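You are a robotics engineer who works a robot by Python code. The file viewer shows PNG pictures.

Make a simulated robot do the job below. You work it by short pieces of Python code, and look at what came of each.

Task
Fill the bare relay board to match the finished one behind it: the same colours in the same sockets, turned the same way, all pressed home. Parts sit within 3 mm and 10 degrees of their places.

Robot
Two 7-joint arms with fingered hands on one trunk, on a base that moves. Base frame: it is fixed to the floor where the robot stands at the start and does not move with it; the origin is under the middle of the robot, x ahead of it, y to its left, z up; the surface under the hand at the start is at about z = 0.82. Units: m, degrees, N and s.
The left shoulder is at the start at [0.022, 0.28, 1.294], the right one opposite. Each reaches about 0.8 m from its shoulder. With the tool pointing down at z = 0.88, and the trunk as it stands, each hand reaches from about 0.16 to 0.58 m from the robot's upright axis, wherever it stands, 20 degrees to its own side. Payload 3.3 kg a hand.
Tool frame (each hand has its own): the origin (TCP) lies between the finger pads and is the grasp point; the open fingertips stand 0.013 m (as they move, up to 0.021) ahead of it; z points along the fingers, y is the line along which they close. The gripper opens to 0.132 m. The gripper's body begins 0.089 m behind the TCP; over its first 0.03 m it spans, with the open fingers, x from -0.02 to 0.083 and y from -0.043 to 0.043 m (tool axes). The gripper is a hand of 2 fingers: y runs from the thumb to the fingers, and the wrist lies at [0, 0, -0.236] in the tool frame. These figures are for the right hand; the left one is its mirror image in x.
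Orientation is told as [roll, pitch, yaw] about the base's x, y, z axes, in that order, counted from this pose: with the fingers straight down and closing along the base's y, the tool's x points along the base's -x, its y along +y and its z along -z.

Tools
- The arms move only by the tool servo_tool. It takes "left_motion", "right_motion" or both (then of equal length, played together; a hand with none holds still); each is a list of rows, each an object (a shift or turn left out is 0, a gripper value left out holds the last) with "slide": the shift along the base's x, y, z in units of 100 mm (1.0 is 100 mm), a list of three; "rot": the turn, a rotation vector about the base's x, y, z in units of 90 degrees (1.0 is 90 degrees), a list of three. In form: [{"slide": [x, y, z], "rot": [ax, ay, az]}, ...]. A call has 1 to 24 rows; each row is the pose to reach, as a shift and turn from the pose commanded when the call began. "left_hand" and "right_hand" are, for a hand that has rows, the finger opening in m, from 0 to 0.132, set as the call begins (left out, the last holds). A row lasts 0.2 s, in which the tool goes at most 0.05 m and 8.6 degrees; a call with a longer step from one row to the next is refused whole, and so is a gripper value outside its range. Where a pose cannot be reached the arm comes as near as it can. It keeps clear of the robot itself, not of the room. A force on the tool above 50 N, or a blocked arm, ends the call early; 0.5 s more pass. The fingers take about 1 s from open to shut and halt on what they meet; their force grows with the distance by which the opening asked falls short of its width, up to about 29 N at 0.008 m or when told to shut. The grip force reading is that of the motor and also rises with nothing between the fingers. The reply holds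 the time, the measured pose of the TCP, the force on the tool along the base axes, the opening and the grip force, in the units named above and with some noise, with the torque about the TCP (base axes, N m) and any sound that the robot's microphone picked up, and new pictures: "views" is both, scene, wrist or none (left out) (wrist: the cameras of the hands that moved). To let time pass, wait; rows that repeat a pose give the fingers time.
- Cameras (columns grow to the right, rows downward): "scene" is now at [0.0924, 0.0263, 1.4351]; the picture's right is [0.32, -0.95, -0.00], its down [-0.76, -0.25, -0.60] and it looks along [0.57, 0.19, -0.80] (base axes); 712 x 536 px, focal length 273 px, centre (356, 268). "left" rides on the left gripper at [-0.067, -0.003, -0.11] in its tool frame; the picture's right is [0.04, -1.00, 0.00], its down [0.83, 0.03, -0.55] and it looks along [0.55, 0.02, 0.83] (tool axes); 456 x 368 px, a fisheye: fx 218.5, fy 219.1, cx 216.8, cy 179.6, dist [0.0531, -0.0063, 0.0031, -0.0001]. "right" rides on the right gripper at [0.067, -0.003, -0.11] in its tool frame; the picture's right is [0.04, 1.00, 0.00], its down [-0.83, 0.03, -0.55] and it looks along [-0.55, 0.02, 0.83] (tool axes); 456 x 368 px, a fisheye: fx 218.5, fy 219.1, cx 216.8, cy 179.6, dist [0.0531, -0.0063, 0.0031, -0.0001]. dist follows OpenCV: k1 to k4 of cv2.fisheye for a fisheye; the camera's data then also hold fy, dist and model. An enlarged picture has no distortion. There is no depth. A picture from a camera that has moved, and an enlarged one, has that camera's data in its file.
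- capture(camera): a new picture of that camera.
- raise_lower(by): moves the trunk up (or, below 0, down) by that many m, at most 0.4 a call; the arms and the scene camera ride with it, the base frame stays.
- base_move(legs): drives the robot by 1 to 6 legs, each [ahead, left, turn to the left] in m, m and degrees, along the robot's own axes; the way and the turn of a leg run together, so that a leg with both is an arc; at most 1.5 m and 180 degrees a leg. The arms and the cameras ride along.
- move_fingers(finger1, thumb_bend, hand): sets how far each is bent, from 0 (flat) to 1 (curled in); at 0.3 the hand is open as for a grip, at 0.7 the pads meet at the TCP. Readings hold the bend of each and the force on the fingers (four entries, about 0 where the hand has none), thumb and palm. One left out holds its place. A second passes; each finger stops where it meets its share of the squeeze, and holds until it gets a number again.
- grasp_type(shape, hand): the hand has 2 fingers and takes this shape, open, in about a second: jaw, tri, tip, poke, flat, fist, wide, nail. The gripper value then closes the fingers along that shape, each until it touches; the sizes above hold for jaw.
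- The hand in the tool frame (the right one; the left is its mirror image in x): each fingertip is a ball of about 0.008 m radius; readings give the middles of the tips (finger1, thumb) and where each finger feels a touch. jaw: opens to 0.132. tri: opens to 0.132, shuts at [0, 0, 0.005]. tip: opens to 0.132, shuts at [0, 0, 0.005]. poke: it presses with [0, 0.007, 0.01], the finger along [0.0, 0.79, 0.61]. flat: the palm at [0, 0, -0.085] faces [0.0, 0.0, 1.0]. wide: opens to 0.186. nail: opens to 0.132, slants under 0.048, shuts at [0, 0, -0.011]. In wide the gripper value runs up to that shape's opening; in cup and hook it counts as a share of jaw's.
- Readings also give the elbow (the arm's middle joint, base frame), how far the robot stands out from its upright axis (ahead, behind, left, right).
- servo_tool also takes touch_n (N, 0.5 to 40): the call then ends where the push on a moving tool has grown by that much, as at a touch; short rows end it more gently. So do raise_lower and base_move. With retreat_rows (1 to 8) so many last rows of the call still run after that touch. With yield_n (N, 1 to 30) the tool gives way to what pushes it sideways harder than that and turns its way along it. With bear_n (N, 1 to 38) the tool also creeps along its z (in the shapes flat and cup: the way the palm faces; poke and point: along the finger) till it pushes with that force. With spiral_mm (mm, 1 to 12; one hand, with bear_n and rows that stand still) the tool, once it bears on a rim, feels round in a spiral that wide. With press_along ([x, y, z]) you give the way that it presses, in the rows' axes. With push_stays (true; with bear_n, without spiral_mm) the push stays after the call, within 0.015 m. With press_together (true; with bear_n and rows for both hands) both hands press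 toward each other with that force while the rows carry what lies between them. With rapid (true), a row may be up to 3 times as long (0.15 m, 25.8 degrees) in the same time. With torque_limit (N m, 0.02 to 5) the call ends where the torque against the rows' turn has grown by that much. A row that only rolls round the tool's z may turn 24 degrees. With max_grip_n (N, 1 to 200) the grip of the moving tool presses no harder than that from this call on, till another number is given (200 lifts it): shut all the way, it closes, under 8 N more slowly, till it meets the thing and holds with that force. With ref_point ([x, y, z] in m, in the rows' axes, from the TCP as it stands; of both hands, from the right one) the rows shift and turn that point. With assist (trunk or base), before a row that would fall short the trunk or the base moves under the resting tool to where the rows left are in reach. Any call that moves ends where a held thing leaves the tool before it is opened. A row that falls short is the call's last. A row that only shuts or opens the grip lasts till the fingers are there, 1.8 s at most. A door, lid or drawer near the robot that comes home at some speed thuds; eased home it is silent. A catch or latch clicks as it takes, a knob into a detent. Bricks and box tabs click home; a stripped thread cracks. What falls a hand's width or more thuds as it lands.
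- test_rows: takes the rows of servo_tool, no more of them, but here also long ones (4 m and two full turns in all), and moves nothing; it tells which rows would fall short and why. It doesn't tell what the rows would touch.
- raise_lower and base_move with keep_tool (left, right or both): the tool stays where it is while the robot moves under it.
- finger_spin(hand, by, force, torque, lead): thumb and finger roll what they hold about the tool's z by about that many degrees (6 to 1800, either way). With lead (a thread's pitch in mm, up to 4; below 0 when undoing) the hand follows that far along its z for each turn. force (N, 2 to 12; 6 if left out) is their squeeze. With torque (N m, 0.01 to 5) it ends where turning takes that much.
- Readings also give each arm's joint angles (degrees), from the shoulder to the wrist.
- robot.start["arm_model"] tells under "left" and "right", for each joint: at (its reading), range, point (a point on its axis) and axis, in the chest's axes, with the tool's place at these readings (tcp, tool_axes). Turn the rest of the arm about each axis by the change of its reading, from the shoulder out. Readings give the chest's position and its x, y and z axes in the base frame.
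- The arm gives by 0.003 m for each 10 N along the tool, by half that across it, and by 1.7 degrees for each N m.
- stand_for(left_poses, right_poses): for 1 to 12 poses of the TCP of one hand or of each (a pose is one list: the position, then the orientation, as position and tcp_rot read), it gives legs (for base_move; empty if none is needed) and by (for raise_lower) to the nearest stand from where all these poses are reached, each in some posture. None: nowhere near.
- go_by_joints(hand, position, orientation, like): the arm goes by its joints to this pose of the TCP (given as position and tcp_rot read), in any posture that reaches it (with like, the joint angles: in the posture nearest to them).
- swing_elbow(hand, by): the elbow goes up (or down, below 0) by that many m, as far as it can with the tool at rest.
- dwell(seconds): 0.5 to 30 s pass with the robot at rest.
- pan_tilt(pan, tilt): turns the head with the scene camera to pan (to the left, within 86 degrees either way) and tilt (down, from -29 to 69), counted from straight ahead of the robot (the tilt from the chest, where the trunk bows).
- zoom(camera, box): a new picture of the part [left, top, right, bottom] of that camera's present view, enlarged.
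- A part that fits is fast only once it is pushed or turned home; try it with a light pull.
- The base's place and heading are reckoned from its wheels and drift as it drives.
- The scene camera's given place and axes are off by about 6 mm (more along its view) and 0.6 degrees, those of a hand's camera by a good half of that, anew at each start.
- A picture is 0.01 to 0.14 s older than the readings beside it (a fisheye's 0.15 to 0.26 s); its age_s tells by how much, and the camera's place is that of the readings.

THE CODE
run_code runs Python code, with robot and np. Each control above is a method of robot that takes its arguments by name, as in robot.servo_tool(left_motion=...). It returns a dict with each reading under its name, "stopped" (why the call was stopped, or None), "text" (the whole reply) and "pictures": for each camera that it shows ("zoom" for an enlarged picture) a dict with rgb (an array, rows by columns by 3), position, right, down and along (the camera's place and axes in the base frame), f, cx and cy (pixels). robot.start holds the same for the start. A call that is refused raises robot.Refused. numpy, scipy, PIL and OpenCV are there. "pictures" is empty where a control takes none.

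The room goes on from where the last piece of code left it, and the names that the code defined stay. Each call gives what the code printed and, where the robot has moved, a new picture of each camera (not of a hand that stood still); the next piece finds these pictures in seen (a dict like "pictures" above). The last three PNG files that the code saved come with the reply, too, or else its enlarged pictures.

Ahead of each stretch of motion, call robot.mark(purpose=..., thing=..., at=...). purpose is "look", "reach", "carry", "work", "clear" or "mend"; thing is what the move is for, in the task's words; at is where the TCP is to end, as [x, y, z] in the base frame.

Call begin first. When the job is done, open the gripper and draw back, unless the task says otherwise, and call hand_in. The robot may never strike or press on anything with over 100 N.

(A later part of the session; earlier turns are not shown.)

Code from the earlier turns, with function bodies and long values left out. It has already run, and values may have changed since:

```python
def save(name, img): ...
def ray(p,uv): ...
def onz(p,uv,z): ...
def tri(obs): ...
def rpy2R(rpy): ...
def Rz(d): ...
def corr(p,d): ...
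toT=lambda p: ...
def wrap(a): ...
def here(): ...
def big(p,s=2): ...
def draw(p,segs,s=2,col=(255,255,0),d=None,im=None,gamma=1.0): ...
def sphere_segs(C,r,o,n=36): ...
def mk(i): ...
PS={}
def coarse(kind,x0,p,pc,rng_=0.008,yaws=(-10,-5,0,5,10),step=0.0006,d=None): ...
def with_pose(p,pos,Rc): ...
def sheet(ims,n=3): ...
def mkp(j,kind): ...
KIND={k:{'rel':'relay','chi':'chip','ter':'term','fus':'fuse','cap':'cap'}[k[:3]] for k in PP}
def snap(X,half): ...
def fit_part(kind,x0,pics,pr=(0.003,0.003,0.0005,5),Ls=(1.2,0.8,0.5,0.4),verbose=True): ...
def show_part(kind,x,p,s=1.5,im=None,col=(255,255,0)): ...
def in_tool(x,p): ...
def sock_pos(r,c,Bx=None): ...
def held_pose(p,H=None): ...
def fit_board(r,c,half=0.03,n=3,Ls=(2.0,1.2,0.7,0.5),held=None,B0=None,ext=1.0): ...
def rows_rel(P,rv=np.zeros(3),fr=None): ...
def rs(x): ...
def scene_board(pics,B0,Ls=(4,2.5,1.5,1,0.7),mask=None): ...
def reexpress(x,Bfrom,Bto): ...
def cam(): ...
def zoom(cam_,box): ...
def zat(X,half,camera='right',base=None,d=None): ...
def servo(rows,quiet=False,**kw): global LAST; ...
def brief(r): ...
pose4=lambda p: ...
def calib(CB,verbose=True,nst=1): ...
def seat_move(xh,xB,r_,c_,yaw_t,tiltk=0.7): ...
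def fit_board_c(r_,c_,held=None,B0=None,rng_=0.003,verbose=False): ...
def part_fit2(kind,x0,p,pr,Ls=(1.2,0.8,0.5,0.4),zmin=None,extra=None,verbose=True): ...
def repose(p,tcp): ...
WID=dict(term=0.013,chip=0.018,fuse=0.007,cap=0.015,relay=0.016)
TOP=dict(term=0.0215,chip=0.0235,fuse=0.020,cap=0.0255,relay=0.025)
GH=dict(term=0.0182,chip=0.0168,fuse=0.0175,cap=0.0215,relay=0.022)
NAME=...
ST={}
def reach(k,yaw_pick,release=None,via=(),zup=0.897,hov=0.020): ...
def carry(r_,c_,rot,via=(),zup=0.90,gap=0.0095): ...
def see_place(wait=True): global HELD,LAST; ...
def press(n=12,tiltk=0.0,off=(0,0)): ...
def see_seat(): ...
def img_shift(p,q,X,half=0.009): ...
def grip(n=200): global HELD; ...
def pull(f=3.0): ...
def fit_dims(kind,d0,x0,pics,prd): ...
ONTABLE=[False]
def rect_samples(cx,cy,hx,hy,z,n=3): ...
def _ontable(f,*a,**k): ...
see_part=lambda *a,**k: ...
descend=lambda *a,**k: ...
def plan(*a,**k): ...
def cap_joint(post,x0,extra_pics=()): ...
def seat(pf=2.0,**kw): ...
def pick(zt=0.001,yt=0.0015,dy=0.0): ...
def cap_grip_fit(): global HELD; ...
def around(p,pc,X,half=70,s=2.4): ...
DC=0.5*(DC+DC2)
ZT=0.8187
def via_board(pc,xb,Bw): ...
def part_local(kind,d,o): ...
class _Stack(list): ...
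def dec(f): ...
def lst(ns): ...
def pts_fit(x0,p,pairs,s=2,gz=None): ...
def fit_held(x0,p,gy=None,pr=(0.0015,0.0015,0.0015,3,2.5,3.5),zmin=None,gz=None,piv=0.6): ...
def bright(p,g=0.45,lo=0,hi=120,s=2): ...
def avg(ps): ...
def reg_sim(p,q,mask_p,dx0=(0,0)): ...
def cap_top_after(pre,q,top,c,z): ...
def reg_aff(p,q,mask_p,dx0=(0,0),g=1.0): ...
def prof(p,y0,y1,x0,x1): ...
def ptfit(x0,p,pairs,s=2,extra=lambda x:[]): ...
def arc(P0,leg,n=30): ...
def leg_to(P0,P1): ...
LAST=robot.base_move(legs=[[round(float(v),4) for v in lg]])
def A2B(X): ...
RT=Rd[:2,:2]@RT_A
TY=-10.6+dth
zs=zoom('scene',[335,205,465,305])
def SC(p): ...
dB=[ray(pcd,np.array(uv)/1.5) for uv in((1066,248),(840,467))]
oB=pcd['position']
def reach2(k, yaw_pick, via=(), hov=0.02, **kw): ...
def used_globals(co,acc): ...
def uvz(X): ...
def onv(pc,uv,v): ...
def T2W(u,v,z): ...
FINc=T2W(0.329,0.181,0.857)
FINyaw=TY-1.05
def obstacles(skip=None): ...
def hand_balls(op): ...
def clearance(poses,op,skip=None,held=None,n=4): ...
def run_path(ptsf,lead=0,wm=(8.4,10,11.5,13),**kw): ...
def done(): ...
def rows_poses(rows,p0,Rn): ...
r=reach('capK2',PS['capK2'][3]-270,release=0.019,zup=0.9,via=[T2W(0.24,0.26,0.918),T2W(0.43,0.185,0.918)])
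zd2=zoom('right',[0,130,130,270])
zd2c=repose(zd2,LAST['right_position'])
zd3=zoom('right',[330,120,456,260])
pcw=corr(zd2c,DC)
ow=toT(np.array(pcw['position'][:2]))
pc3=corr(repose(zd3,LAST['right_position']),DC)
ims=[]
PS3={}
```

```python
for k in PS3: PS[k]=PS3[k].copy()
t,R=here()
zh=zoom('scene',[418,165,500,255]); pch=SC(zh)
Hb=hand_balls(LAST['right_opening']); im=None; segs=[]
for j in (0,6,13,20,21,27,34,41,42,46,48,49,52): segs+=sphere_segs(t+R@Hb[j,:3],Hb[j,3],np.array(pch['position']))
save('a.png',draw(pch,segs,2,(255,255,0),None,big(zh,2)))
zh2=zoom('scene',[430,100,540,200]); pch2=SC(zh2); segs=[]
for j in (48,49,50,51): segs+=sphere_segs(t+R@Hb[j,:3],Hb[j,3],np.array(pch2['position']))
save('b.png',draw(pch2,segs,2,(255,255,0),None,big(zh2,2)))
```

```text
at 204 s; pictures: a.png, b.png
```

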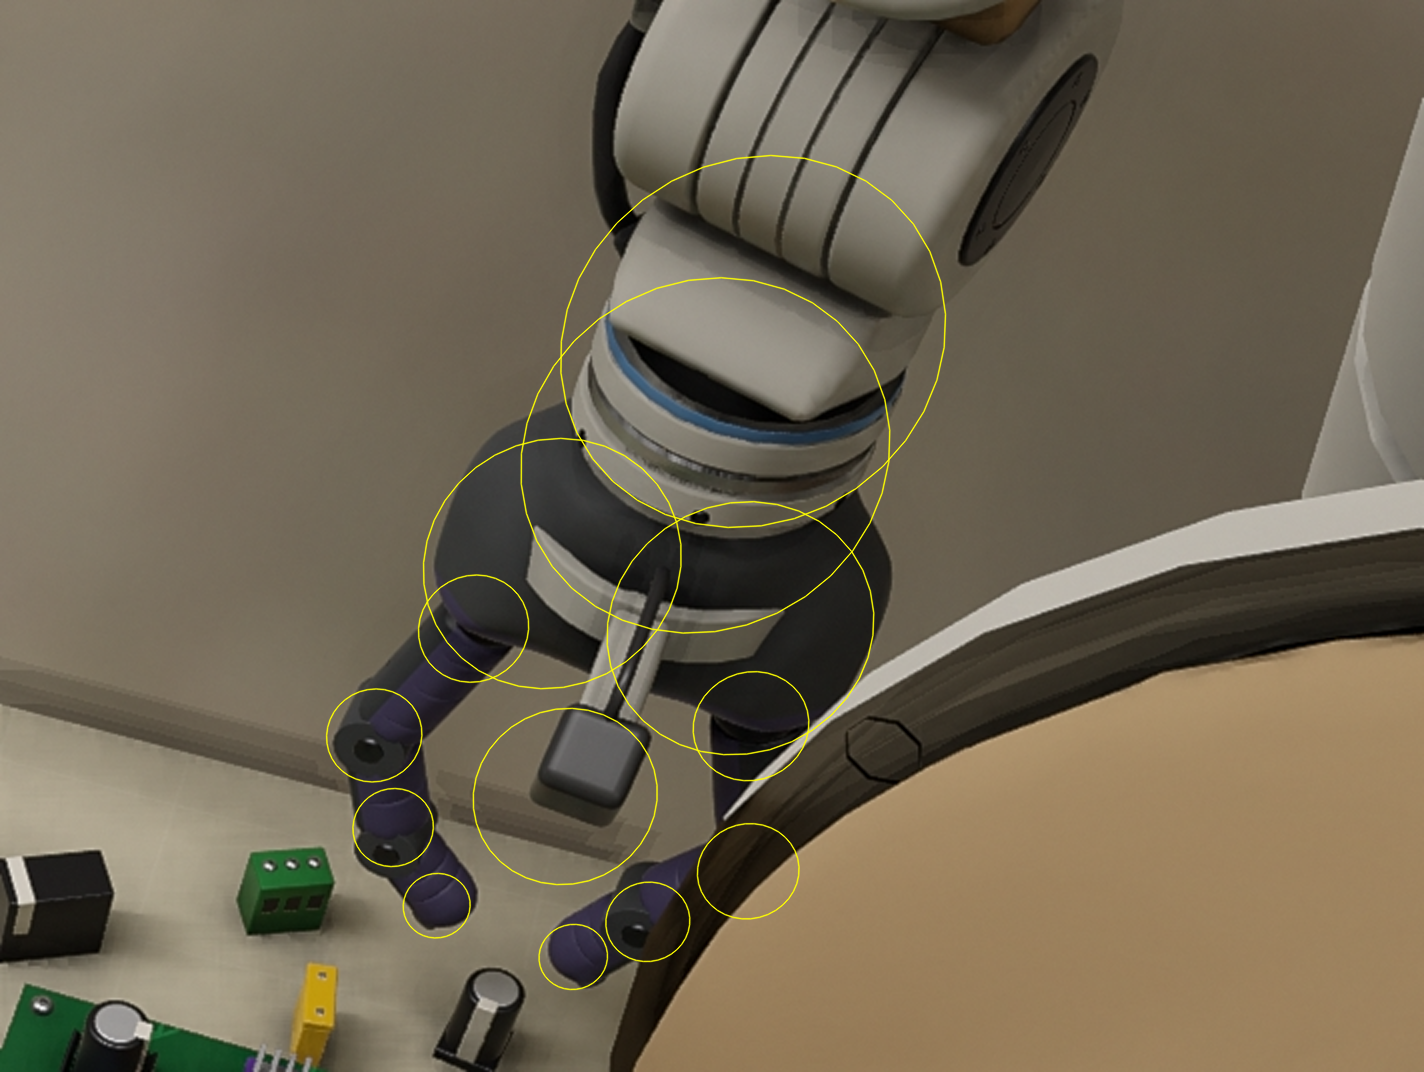

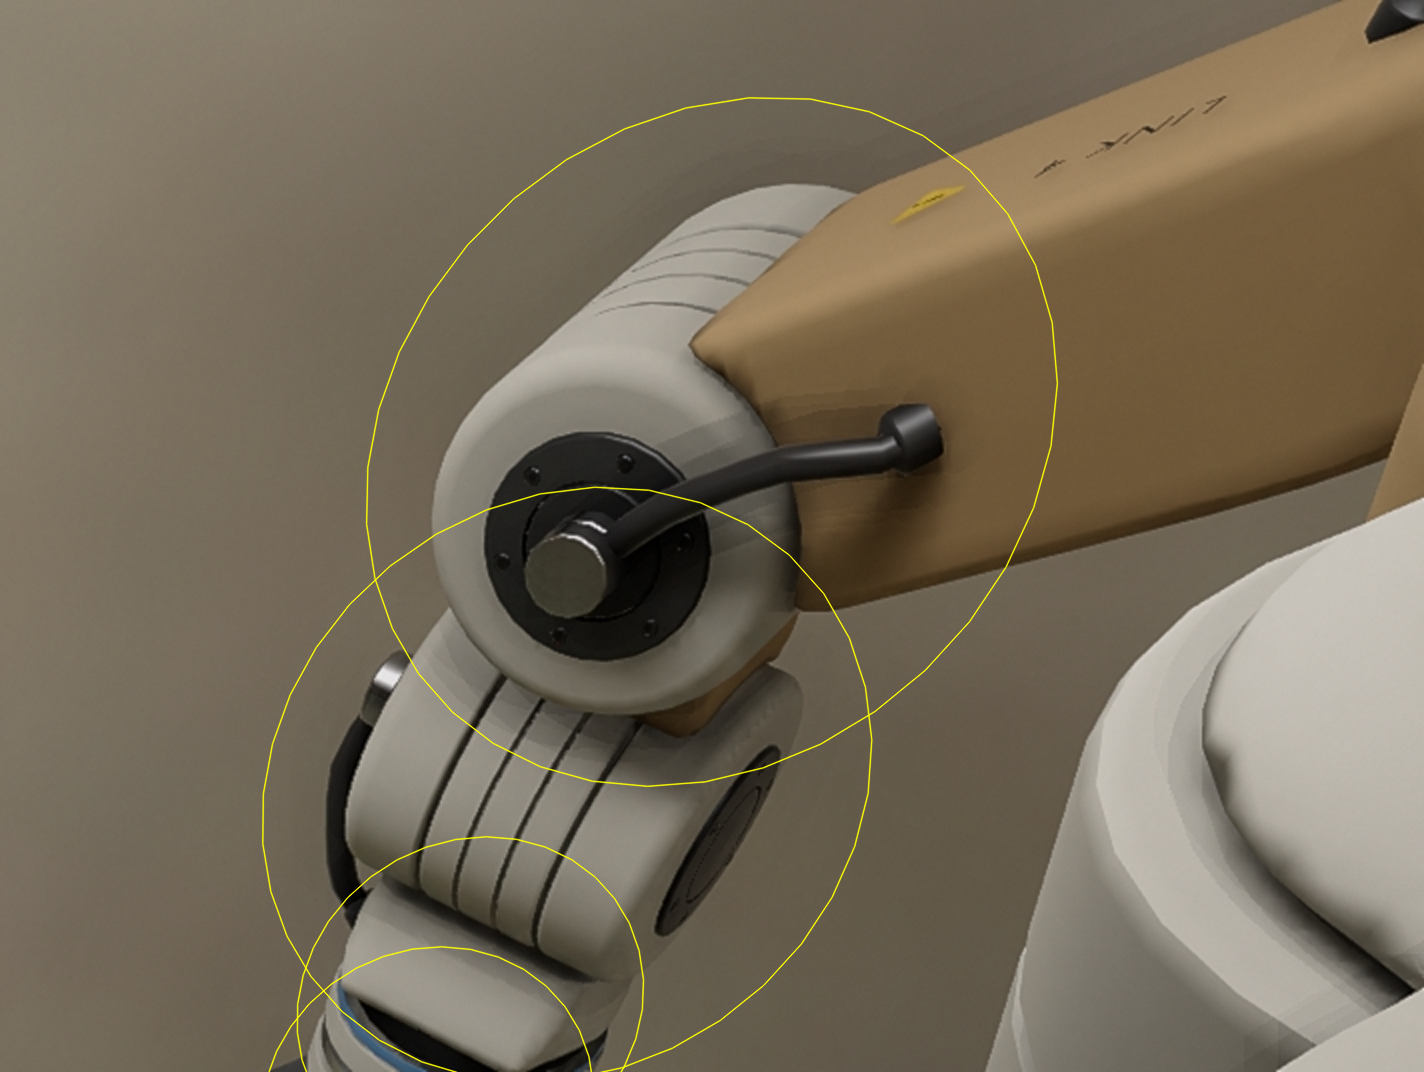

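```python
_hb0=hand_balls
def hand_balls(op):
    L=_hb0(op); L[50:52,3]=0.052; return L
PS['capK2']=ST['x'].copy()
print(clearance([(np.r_[PS['capK2'][:2],ZT+0.0277+dz],rpy2R([0,0,PS['capK2'][3]-270])) for dz in (0,0.01,0.02)],0.024,skip='capK2'))
ims=[descend(0.001)]; g=ST['g']
save('a.png',sheet(ims,2))
```

```text
[(10.6, 'fuseY', 0, 2), (20.1, 'termG1', 0, 4), (35.8, 'wall', 0, 50), (39.0, 'finished pcb', 0, 27)]
t 205.4 pos [0.7637, 0.0561, 0.8465] rot [-0.1, 0.1, -19.9] F [0.6, -0.7, 0.3] open 0.0238 fing [0.1, 0.0] q [71, 84, -123, 81, -38, 4, 80]
edges 98 median |r| mm 0.052 inliers 0.98
tips in part mm [-0.51  1.06 22.42] yaw off 0.08 table 0.8188
at 205 s; pictures: scene, right, a.png
```

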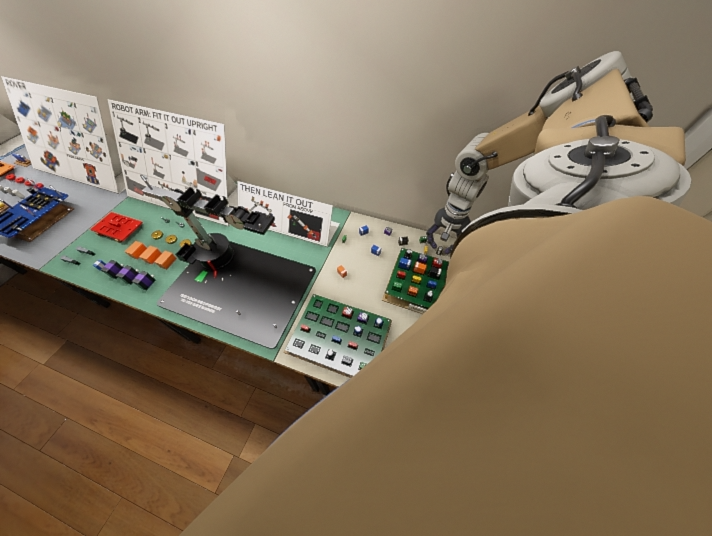

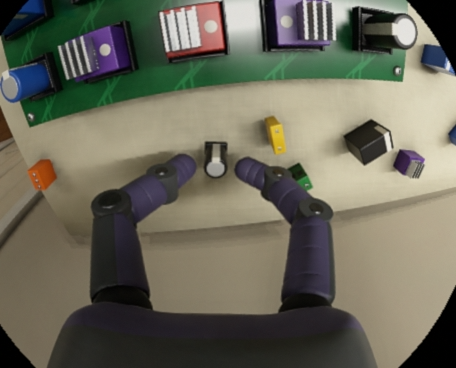

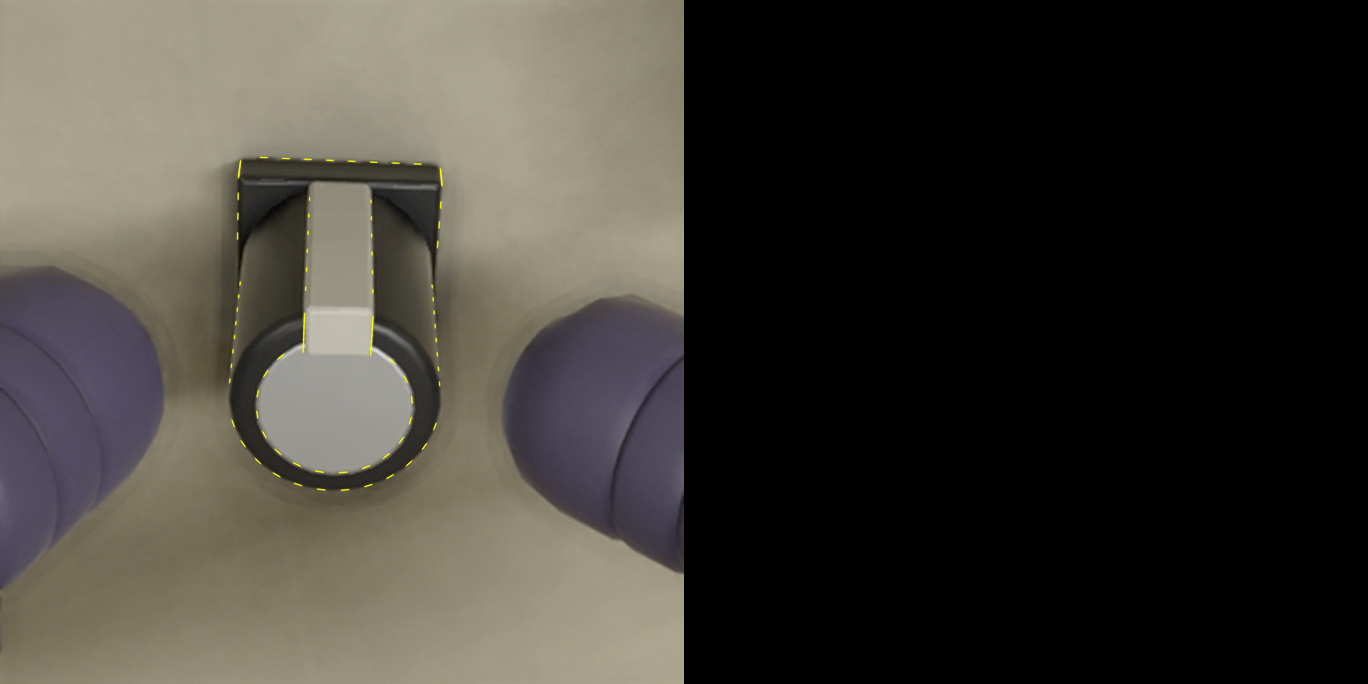

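```python
save('a.png',grip(15)); print(LAST['right_touch'],LAST['right_fingertips'])
```

```text
t 206.7 pos [0.7637, 0.0564, 0.8466] rot [0.0, 0.0, -19.9] F [0.7, 0.3, -0.1] open 0.0122 fing [13.3, 13.6] q [71, 84, -123, 81, -38, 4, 80]
edges 73 median |r| mm 0.073 inliers 0.99
held [   0.7624    0.0563    0.8214 -108.5676   -0.3239   -1.6364] sd [0.24 0.19 0.43] [1.3 0.5 0.5] tips in part [ 0.23  1.13 20.55]
[[0.0004, 0.0077, 0.0044], [0.0007, -0.0069, 0.0044]] [[-0.0005, 0.0132, 0.0036], [-0.0002, -0.0136, 0.0044]]
at 207 s; pictures: scene, right, a.png
```

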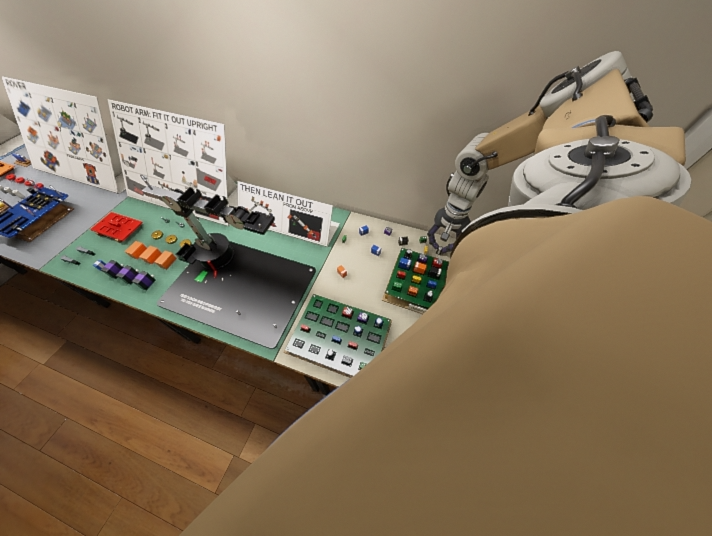

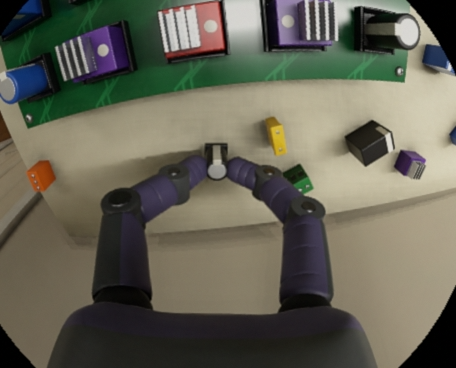

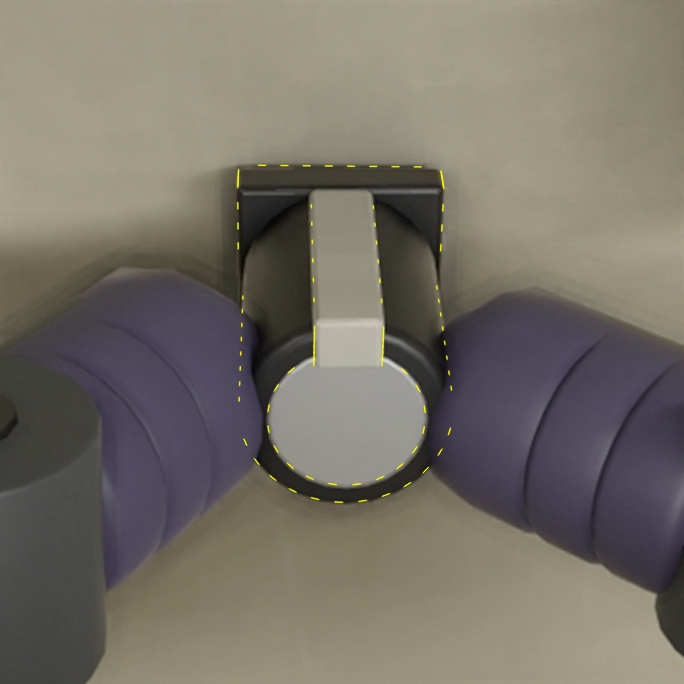

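```python
cap_grip_fit()
r=carry(0,0,99,zup=0.925,via=[T2W(0.34,0.30,0.922)])
if r: save('b.png',see_place()); print(LAST['right_touch'],LAST['right_finger forces'])
```

```text
edges 172 median |r| mm 0.036 inliers 0.98
held [   0.7621    0.0564    0.8217 -107.944    -0.8967   -1.7136] sd [0.38 0.15 0.92] [0.7  0.71 0.27] tips in part [ 0.29  1.2  20.33] dims [15.69 15.39 25.16  7.46  4.09  4.72  4.    7.62  5.53]
edges 172 median |r| mm 0.035 inliers 0.99
held [   0.762     0.0564    0.8219 -107.9211   -0.7779   -1.699 ] sd [0.38 0.15 0.91] [0.7  0.7  0.27] tips in part [ 0.28  1.32 20.13] dims [15.68 15.39 25.16  7.46  4.08  4.72  4.    7.62  5.52]
[[0.0004, 0.0077, 0.0044], [0.0007, -0.0069, 0.0044]]
rows 21 turn 98.8 clear mm [(13.7, 'finished part 00', 25, 57), (14.0, 'finished part 10', 28, 55), (15.6, 'fuseY', 0, 3), (16.3, 'finished part 01', 24, 58)]
t 211.8 pos [0.5162, 0.3762, 0.8718] rot [0.1, -0.2, 78.7] F [-0.1, -0.2, 0.5] open 0.0121 fing [6.2, 6.2] q [77, 31, -111, 96, -62, -14, 45]
edges 69 median |r| mm 0.049 inliers 0.88
held [ 0.5156  0.3752  0.8465 -8.4987  0.1357 -0.7748] sd [0.23 0.22 0.39] [1.3 0.4 0.5] tips in part [ 0.63  1.51 20.57]
edges 160 median |r| mm 0.065 inliers 0.94
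board [ 0.4469  0.3006  0.837  -9.1777 -0.0392 -0.1258] sd [0.1  0.05 0.18] | in socket mm [-1.04  0.52  9.39] turn 0.68
[[0.0013, 0.0078, 0.0048], [0.0009, -0.0065, 0.0051]] [6.2, 0.0, 0.0, 0.0, 6.3, 0.0]
at 212 s; pictures: scene, right, b.png
```

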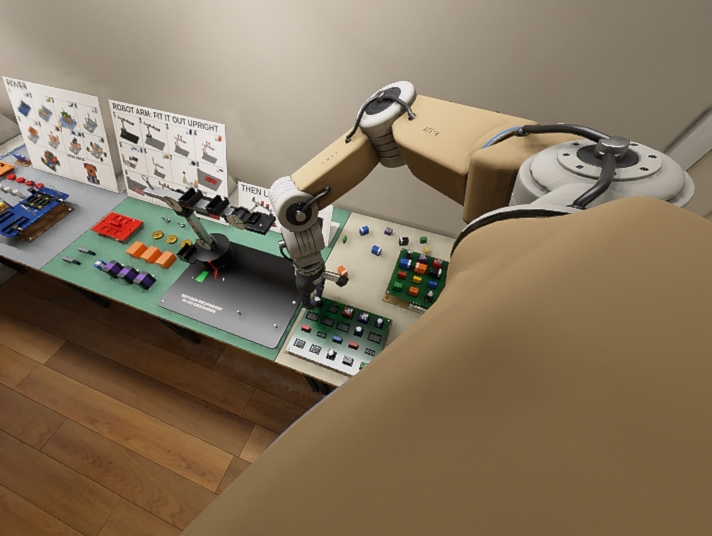

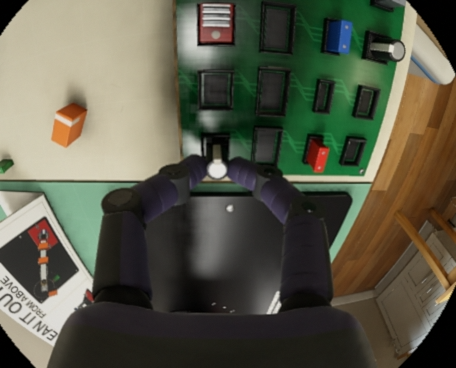

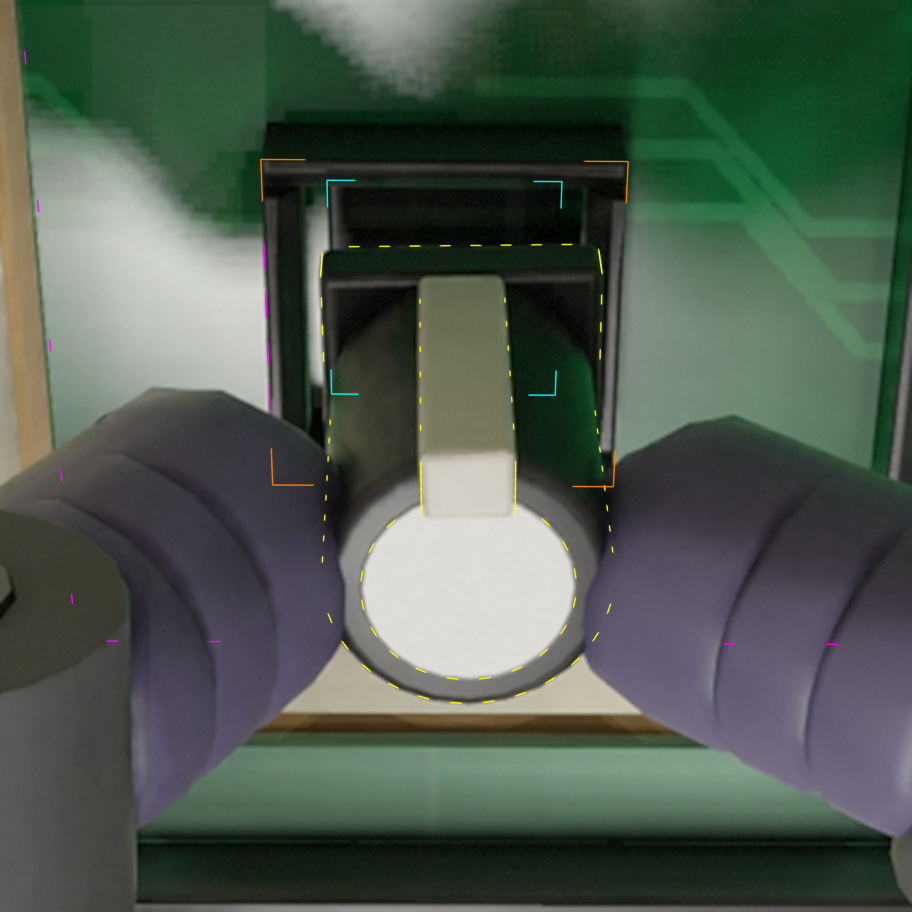

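```python
_servo0=servo; EXTRA={}
def servo(rows,quiet=False,**kw):
    kw.update(EXTRA); EXTRA.clear(); return _servo0(rows,quiet,**kw)
EXTRA['max_grip_n']=200
seat(n=11,pf=1.2,tiltk=0)
```

```text
move mm [ 0.96 -0.69 -9.39] turn [-0.    0.   -0.68]
t 214.9 pos [0.5172, 0.3755, 0.8613] rot [0.2, -0.2, 78.1] F [1.4, 0.2, 2.2] open 0.0126 fing [26.3, 26.9] q [75, 31, -111, 94, -61, -14, 44]
   > heard: snap
   > stopped in row 10 (right hand): the force on the tool changed by as much as was asked; the commanded pose now lies on the row's line, as far along as the tool got
t 215.8 pos [0.5173, 0.3755, 0.8621] rot [0.2, -0.2, 78.1] F [0.9, 1.1, 0.9] open 0.0116 fing [11.9, 11.8] q [75, 31, -111, 94, -61, -14, 44]
edges 158 median |r| mm 0.067 inliers 0.89
by the grip, in socket mm [0.37 0.08 0.25] tips [[-0.0001, 0.0126, 0.0047], [-0.0002, -0.0119, 0.0045]]
seated True rim False
at 216 s; pictures: scene, right, c.png
```

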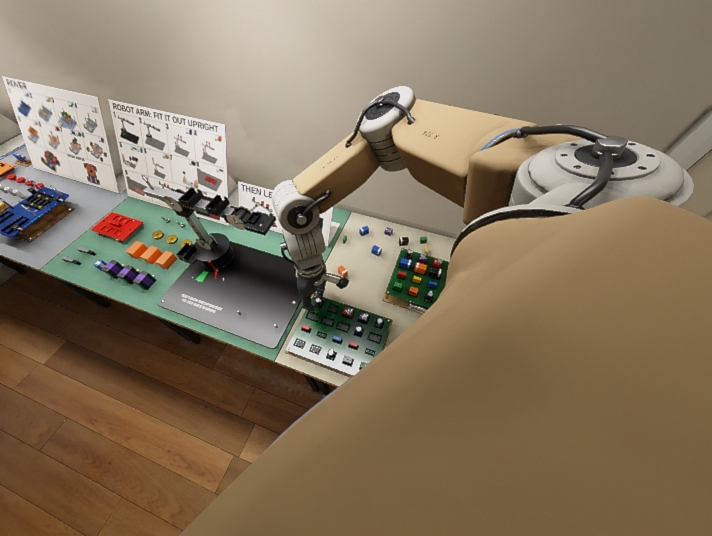

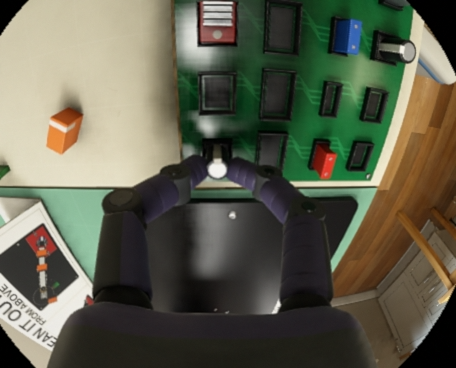

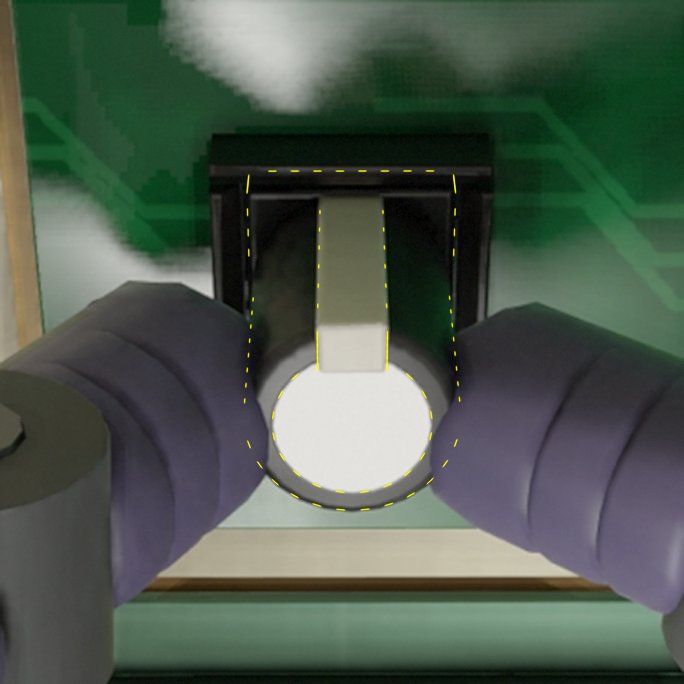

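```python
r=reach('fuseY',PS['fuseY'][3]-90,release=0.0195,zup=0.9,via=[T2W(0.39,0.305,0.91)])
if r: save('b.png',see_part())
```

```text
rows 18 turn -78.8 clear mm [(15.1, 'finished part 00', 37, 21), (24.2, 'fuseY', 53, 0), (29.7, 'finished part 01', 40, 21), (30.6, 'finished pcb', 53, 0)]
t 221.0 pos [0.7561, 0.1002, 0.8728] rot [-0.4, -0.2, -0.7] F [0.0, -0.8, 0.1] open 0.0186 fing [0.1, 0.1] q [70, 84, -110, 87, -49, 0, 64]
edges 70 median |r| mm 0.037 inliers 1.00
part [ 0.7574  0.1002  0.819  89.6038] sd [0.3  0.08 0.64] 0.64 moved [-0.8 -0.5  0.3]
at 221 s; pictures: scene, right, b.png
```

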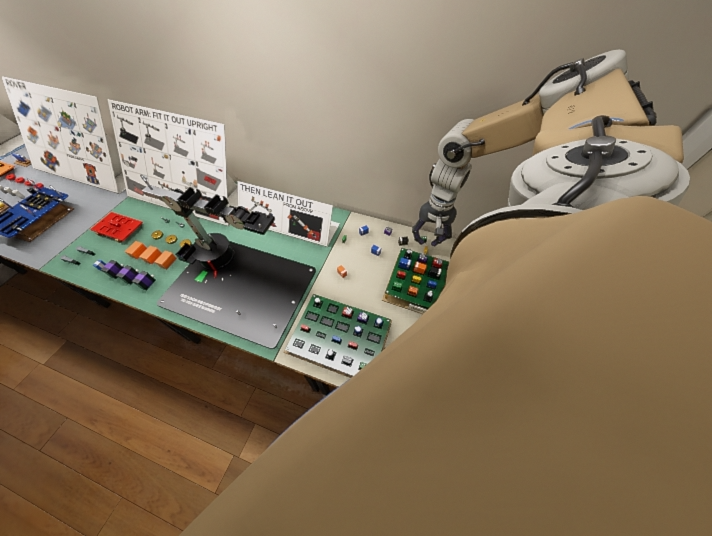

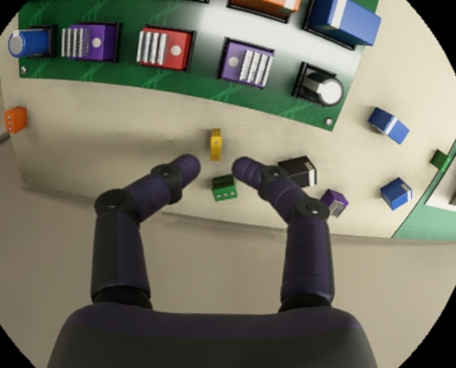

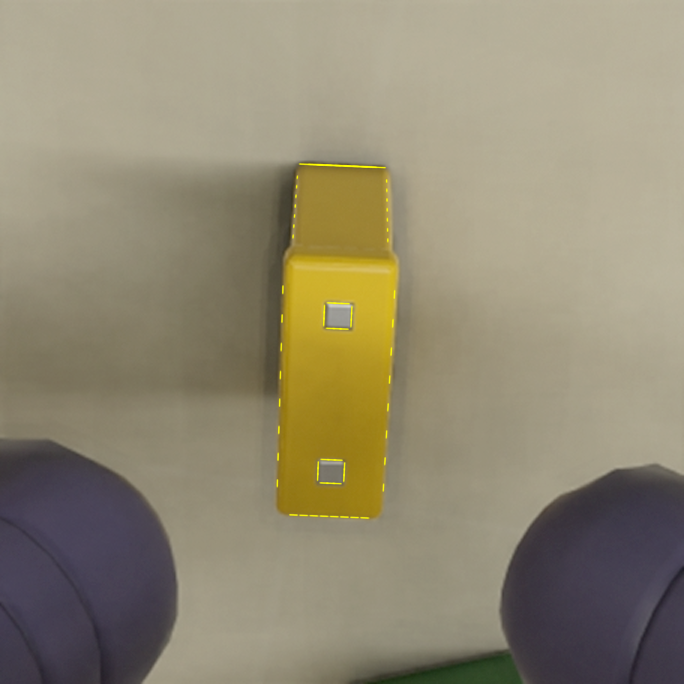

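```python
zc=snap(T2W(0.405,0.275,0.857),0.035); pc=corr(zc,DC); Rf=Rz(FINyaw)
cn=[FINc+Rf@[a*0.0815,b*0.1096,0] for a,b in((1,0),(1,1),(0,1))]
save('b.png',draw(pc,[(cn[0],cn[1]),(cn[1],cn[2])],2,(255,255,0),None,big(zc,2)))
ok=pick()
```

```text
t 222.1 pos [0.7591, 0.1003, 0.8434] rot [0.0, 0.1, -0.7] F [0.0, 0.0, 0.1] open 0.0156 fing [0.0, 0.1] q [65, 80, -112, 82, -42, 1, 64]
edges 70 median |r| mm 0.111 inliers 1.00
tips in part mm [ 0.79 -0.01 19.02] yaw off 0.06 table 0.8189
t 223.2 pos [0.7593, 0.1, 0.8436] rot [0.1, 0.0, -0.7] F [-0.5, 0.0, -0.1] open 0.0041 fing [24.6, 24.6] q [65, 80, -112, 82, -42, 1, 64]
edges 33 median |r| mm 0.078 inliers 1.00
held [ 0.758   0.0998  0.8197 89.2847  0.125   2.0903] sd [0.25 0.19 0.47] [0.5 0.5 0.8] tips in part [-0.3  -0.03 19.08]
pick ok True
at 223 s; pictures: scene, right, b.png, a.png
```

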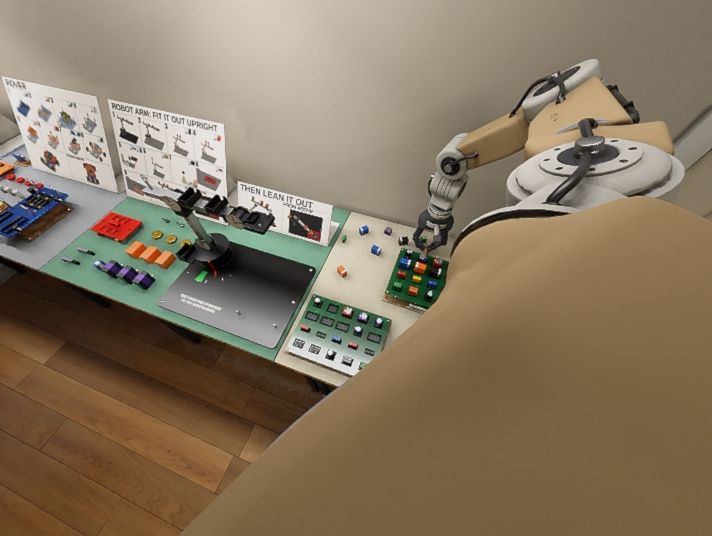

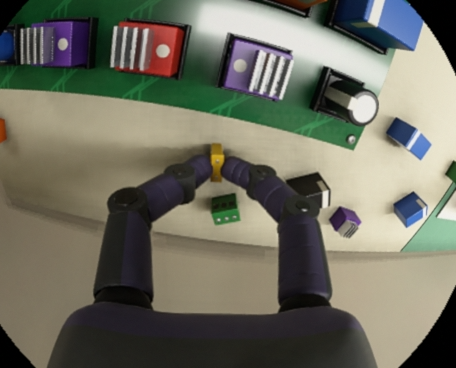

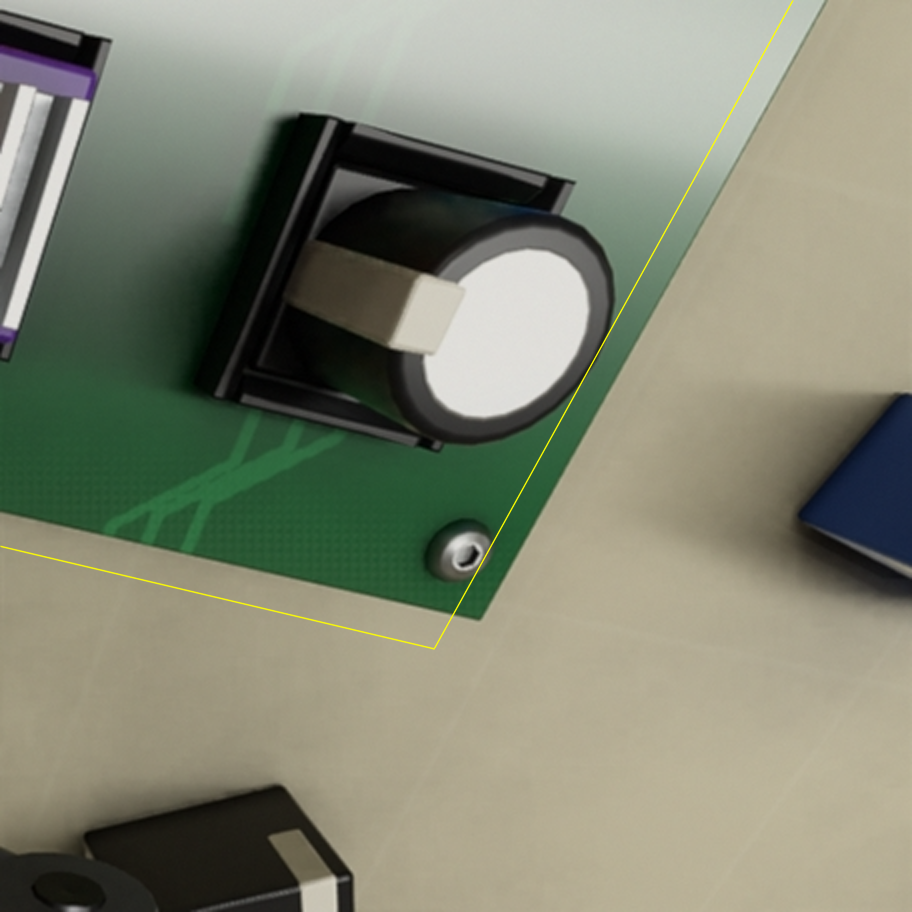

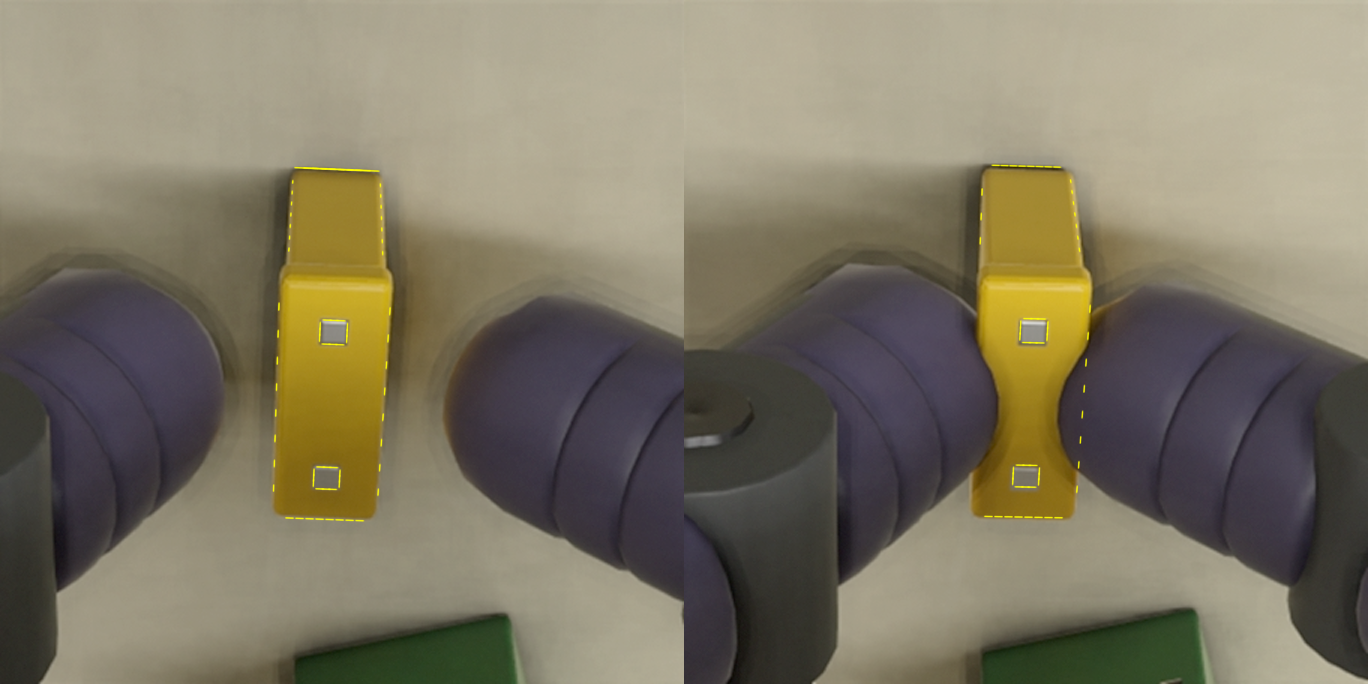

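```python
X,e=tri([(corr(zc,DC),np.array((481,619))/2),(SC(zs),np.array((735,457))/2)]); print(uvz(X),e)
X=onz(corr(zc,DC),np.array((481,619))/2,X[2]); FINc=X-Rz(FINyaw)@[0.0815,0.1096,0]; print(uvz(FINc))
r=carry(2,1,81,zup=0.925,via=[T2W(0.34,0.30,0.92)])
if r: save('b.png',see_place())
```

```text
[0.41  0.287 0.86 ] [np.float64(0.8), np.float64(0.8)]
[0.327 0.18  0.86 ]
rows 20 turn 81.6 clear mm [(10.7, 'finished part 10', 25, 60), (10.9, 'finished part 00', 23, 59), (17.6, 'finished part 01', 21, 57), (21.0, 'seated 20', 53, 55)]
t 227.7 pos [0.4327, 0.3453, 0.8705] rot [0.1, 0.0, 81.0] F [0.0, -0.2, 0.4] open 0.0045 fing [27.1, 27.3] q [75, 23, -114, 109, -65, -22, 64]
edges 32 median |r| mm 0.134 inliers 1.00
held [  0.4324   0.3456   0.8467 170.8212  -0.3209   2.6786] sd [0.22 0.24 0.44] [0.5 0.5 1.1] tips in part [-0.93  0.36 18.02]
edges 117 median |r| mm 0.084 inliers 0.95
board [ 0.4464  0.3007  0.8363 -9.2236 -0.0442  0.0308] sd [0.07 0.09 0.15] | in socket mm [-2.03  0.05 10.39] turn 0.04
at 228 s; pictures: scene, right, b.png
```

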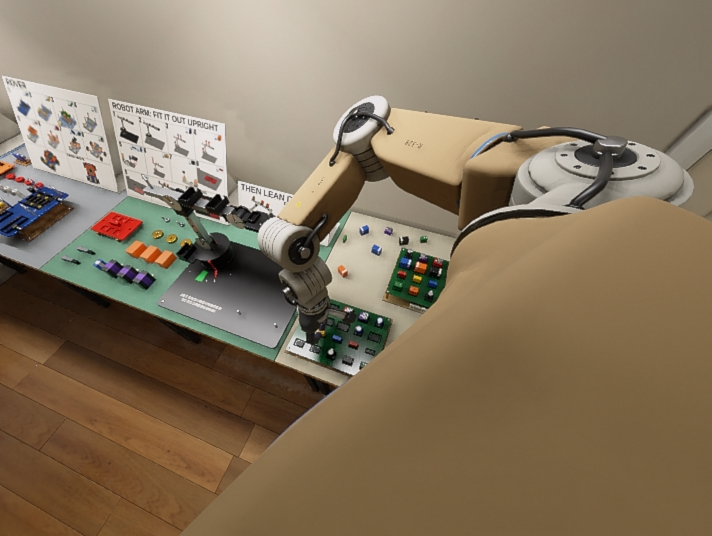

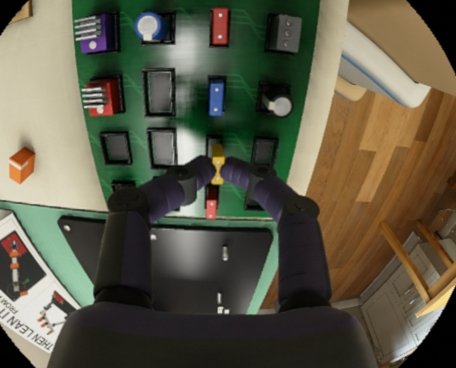

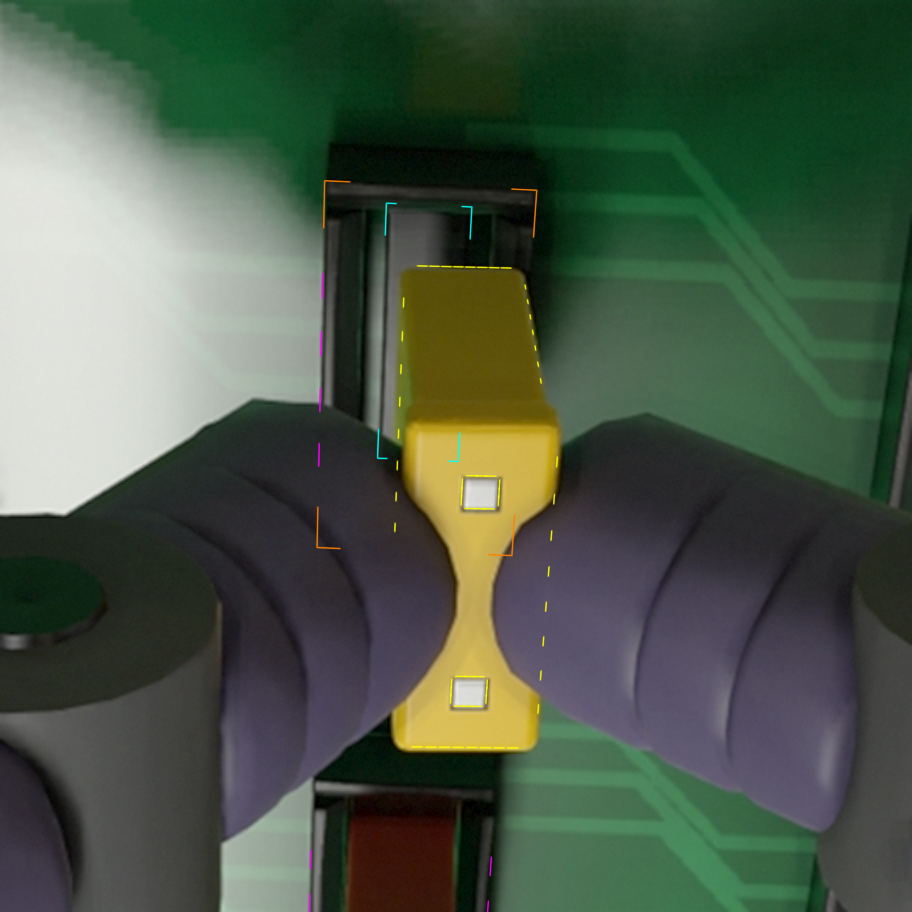

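```python
seat(n=12,pf=1.2,tiltk=0)
```

```text
move mm [  2.    -0.37 -10.39] turn [ 0.    0.   -0.05]
t 230.8 pos [0.4356, 0.3454, 0.8559] rot [0.1, -0.1, 81.0] F [1.3, -2.3, 9.5] open 0.0054 fing [29.0, 30.3] q [73, 23, -114, 106, -63, -23, 61]
   > heard: snap
t 232.2 pos [0.4358, 0.3452, 0.8564] rot [0.2, -0.1, 81.0] F [-0.9, 1.7, 1.8] open 0.0052 fing [28.9, 27.3] q [73, 23, -114, 107, -63, -23, 61]
edges 113 median |r| mm 0.064 inliers 0.96
by the grip, in socket mm [-0.01  0.37 -3.66] tips [[0.0007, 0.0082, 0.004], [-0.0001, -0.0081, 0.0043]]
seated True rim False
at 232 s; pictures: scene, right, c.png
```

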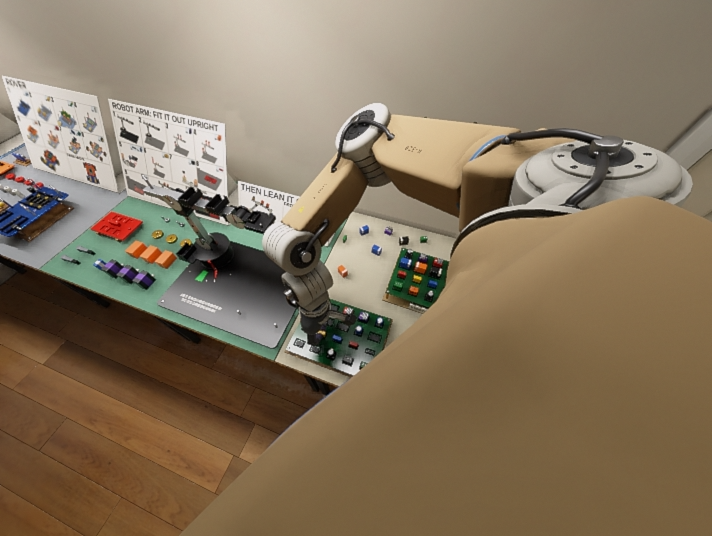

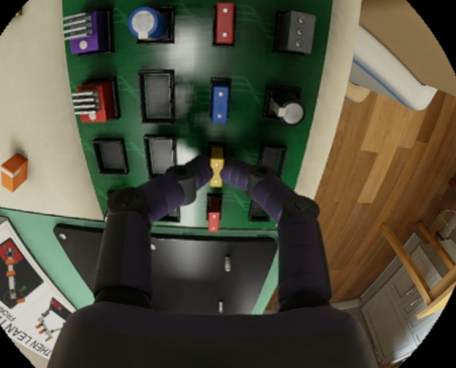

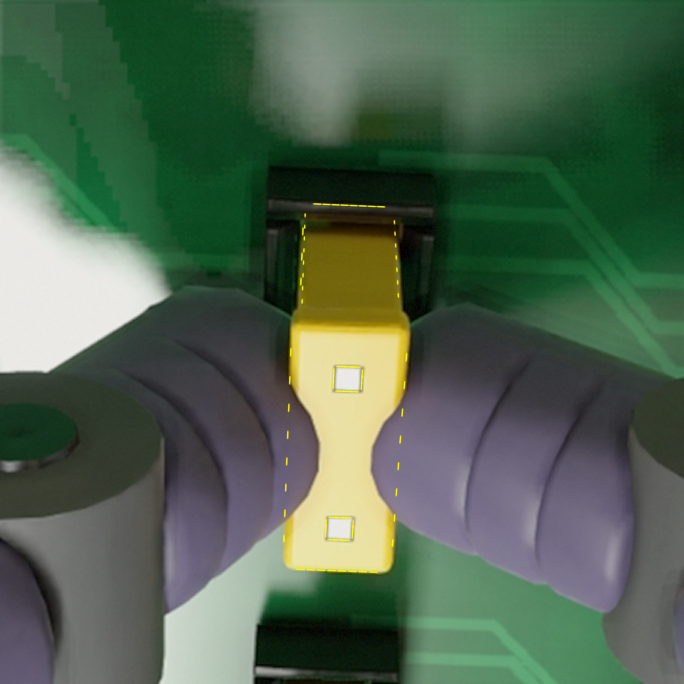

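```python
_ob0=obstacles
def obstacles(skip=None):
    Ob=_ob0(skip); Ob[0]=('wall',T2W(0.551+0.5,0.3,1),Rz(TY),np.array((0.5,2,2))); return Ob
def grasp_clear(k,yw,op=None,n=4):
    kind=KIND[k]
    return clearance([(np.r_[PS[k][:2],ZT+GH[kind]+0.0052+dz],rpy2R([0,0,yw])) for dz in np.arange(0,0.06,0.004)],op or WID[kind]+0.009,skip=k,n=n)
def ball_wall(k,yw,op):
    Hb=hand_balls(op); P=np.r_[PS[k][:2],0.84]+Hb[:,:3]@rpy2R([0,0,yw]).T; d_=0.551-toT(P[:,:2])[:,0]-Hb[:,3]
    return {n:round(float(d_[s].min()*1000),1) for n,s in dict(fingers=slice(0,42),palm=slice(42,48),wrist=slice(48,52),camera=slice(52,55)).items()}
print(PS['termG1'],grasp_clear('termG1',PS['termG1'][3]+90),ball_wall('termG1',PS['termG1'][3]+90,0.021))
print(PS['chipP1'],grasp_clear('chipP1',PS['chipP1'][3]+90),ball_wall('chipP1',PS['chipP1'][3]+90,0.025))
print(ball_wall('termO',PS['termO'][3]+90,0.022))
```

```text
[ 0.7994  0.1093  0.8187 15.9827] [(7.9, 'wall', 0, 34), (35.4, 'finished pcb', 0, 11), (43.2, 'relK', 0, 0), (44.4, 'finished part 01', 0, 13)] {'fingers': 8.0, 'palm': 14.3, 'wrist': 8.2, 'camera': 9.8}
[  0.8166   0.2237   0.8187 -18.5079] [(5.4, 'wall', 0, 34), (37.7, 'relK', 0, 1), (39.1, 'relB2', 0, 8), (44.4, 'relB1', 0, 4)] {'fingers': 5.6, 'palm': 14.4, 'wrist': 10.2, 'camera': 53.3}
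{'fingers': 78.4, 'palm': 65.7, 'wrist': 43.5, 'camera': 6.9}
at 232 s; pictures: none, as the robot has not moved
```

```python
def reach(k,yaw_pick,release=None,via=(),zup=0.897,hov=0.02,off=(0,0),**kw):
    kind=KIND[k]; ST.update(k=k,kind=kind)
    tg=np.r_[PS[k][:2]+RT@np.array(off,float),ZT+TOP[kind]+0.0135+hov]
    robot.mark(purpose='reach',thing=NAME[k],at=[float(PS[k][0]),float(PS[k][1]),float(ZT+GH[kind]+0.0055)])
    def f(p0,y0):
        y0=ST['yaw']+wrap(y0-ST['yaw']); dy=yaw_pick-y0
        Q=[np.r_[p0[:2],max(zup,p0[2]+0.005)]]+[np.array(v,float) for v in via]+[np.r_[tg[:2],max(zup-0.005,tg[2]+0.015)]]
        s_=np.r_[0,np.cumsum(np.linalg.norm(np.diff(np.array(Q)[:,:2],axis=0),axis=1))]
        return [np.r_[q_,dy*a_/s_[-1]] for q_,a_ in zip(Q,s_)]+[np.r_[tg,dy]]
    if release: kw['right_hand']=release
    r_=run_path(f,2 if release else 0,**kw)
    if r_ is not None: ST['yaw']=yaw_pick
    return r_
r=reach('termG1',PS['termG1'][3]+90,release=0.013,zup=0.9,via=[T2W(0.39,0.30,0.915)],off=(-0.006,0))
if r: save('b.png',see_part()); print(uvz(np.array(LAST['right_elbow'])),toT(ST['x'][:2]))
```

```text
rows 19 turn 25.0 clear mm [(14.2, 'wall', 56, 50), (14.8, 'finished part 00', 42, 0), (21.1, 'termG1', 56, 21), (24.9, 'finished part 10', 39, 0)]
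t 237.5 pos [0.7933, 0.1103, 0.8731] rot [0.0, 0.1, 105.9] F [0.2, 0.0, -0.7] open 0.0132 fing [0.1, 0.0] q [76, 78, -119, 74, -47, 7, -45]
edges 53 median |r| mm 0.048 inliers 0.85
part [ 0.7979  0.1107  0.8187 16.4089] sd [0.11 0.27 0.62] 0.73 moved [-1.5  1.4  0. ]
[0.38  0.109 1.312] [0.4891 0.2345]
at 237 s; pictures: scene, right, b.png
```

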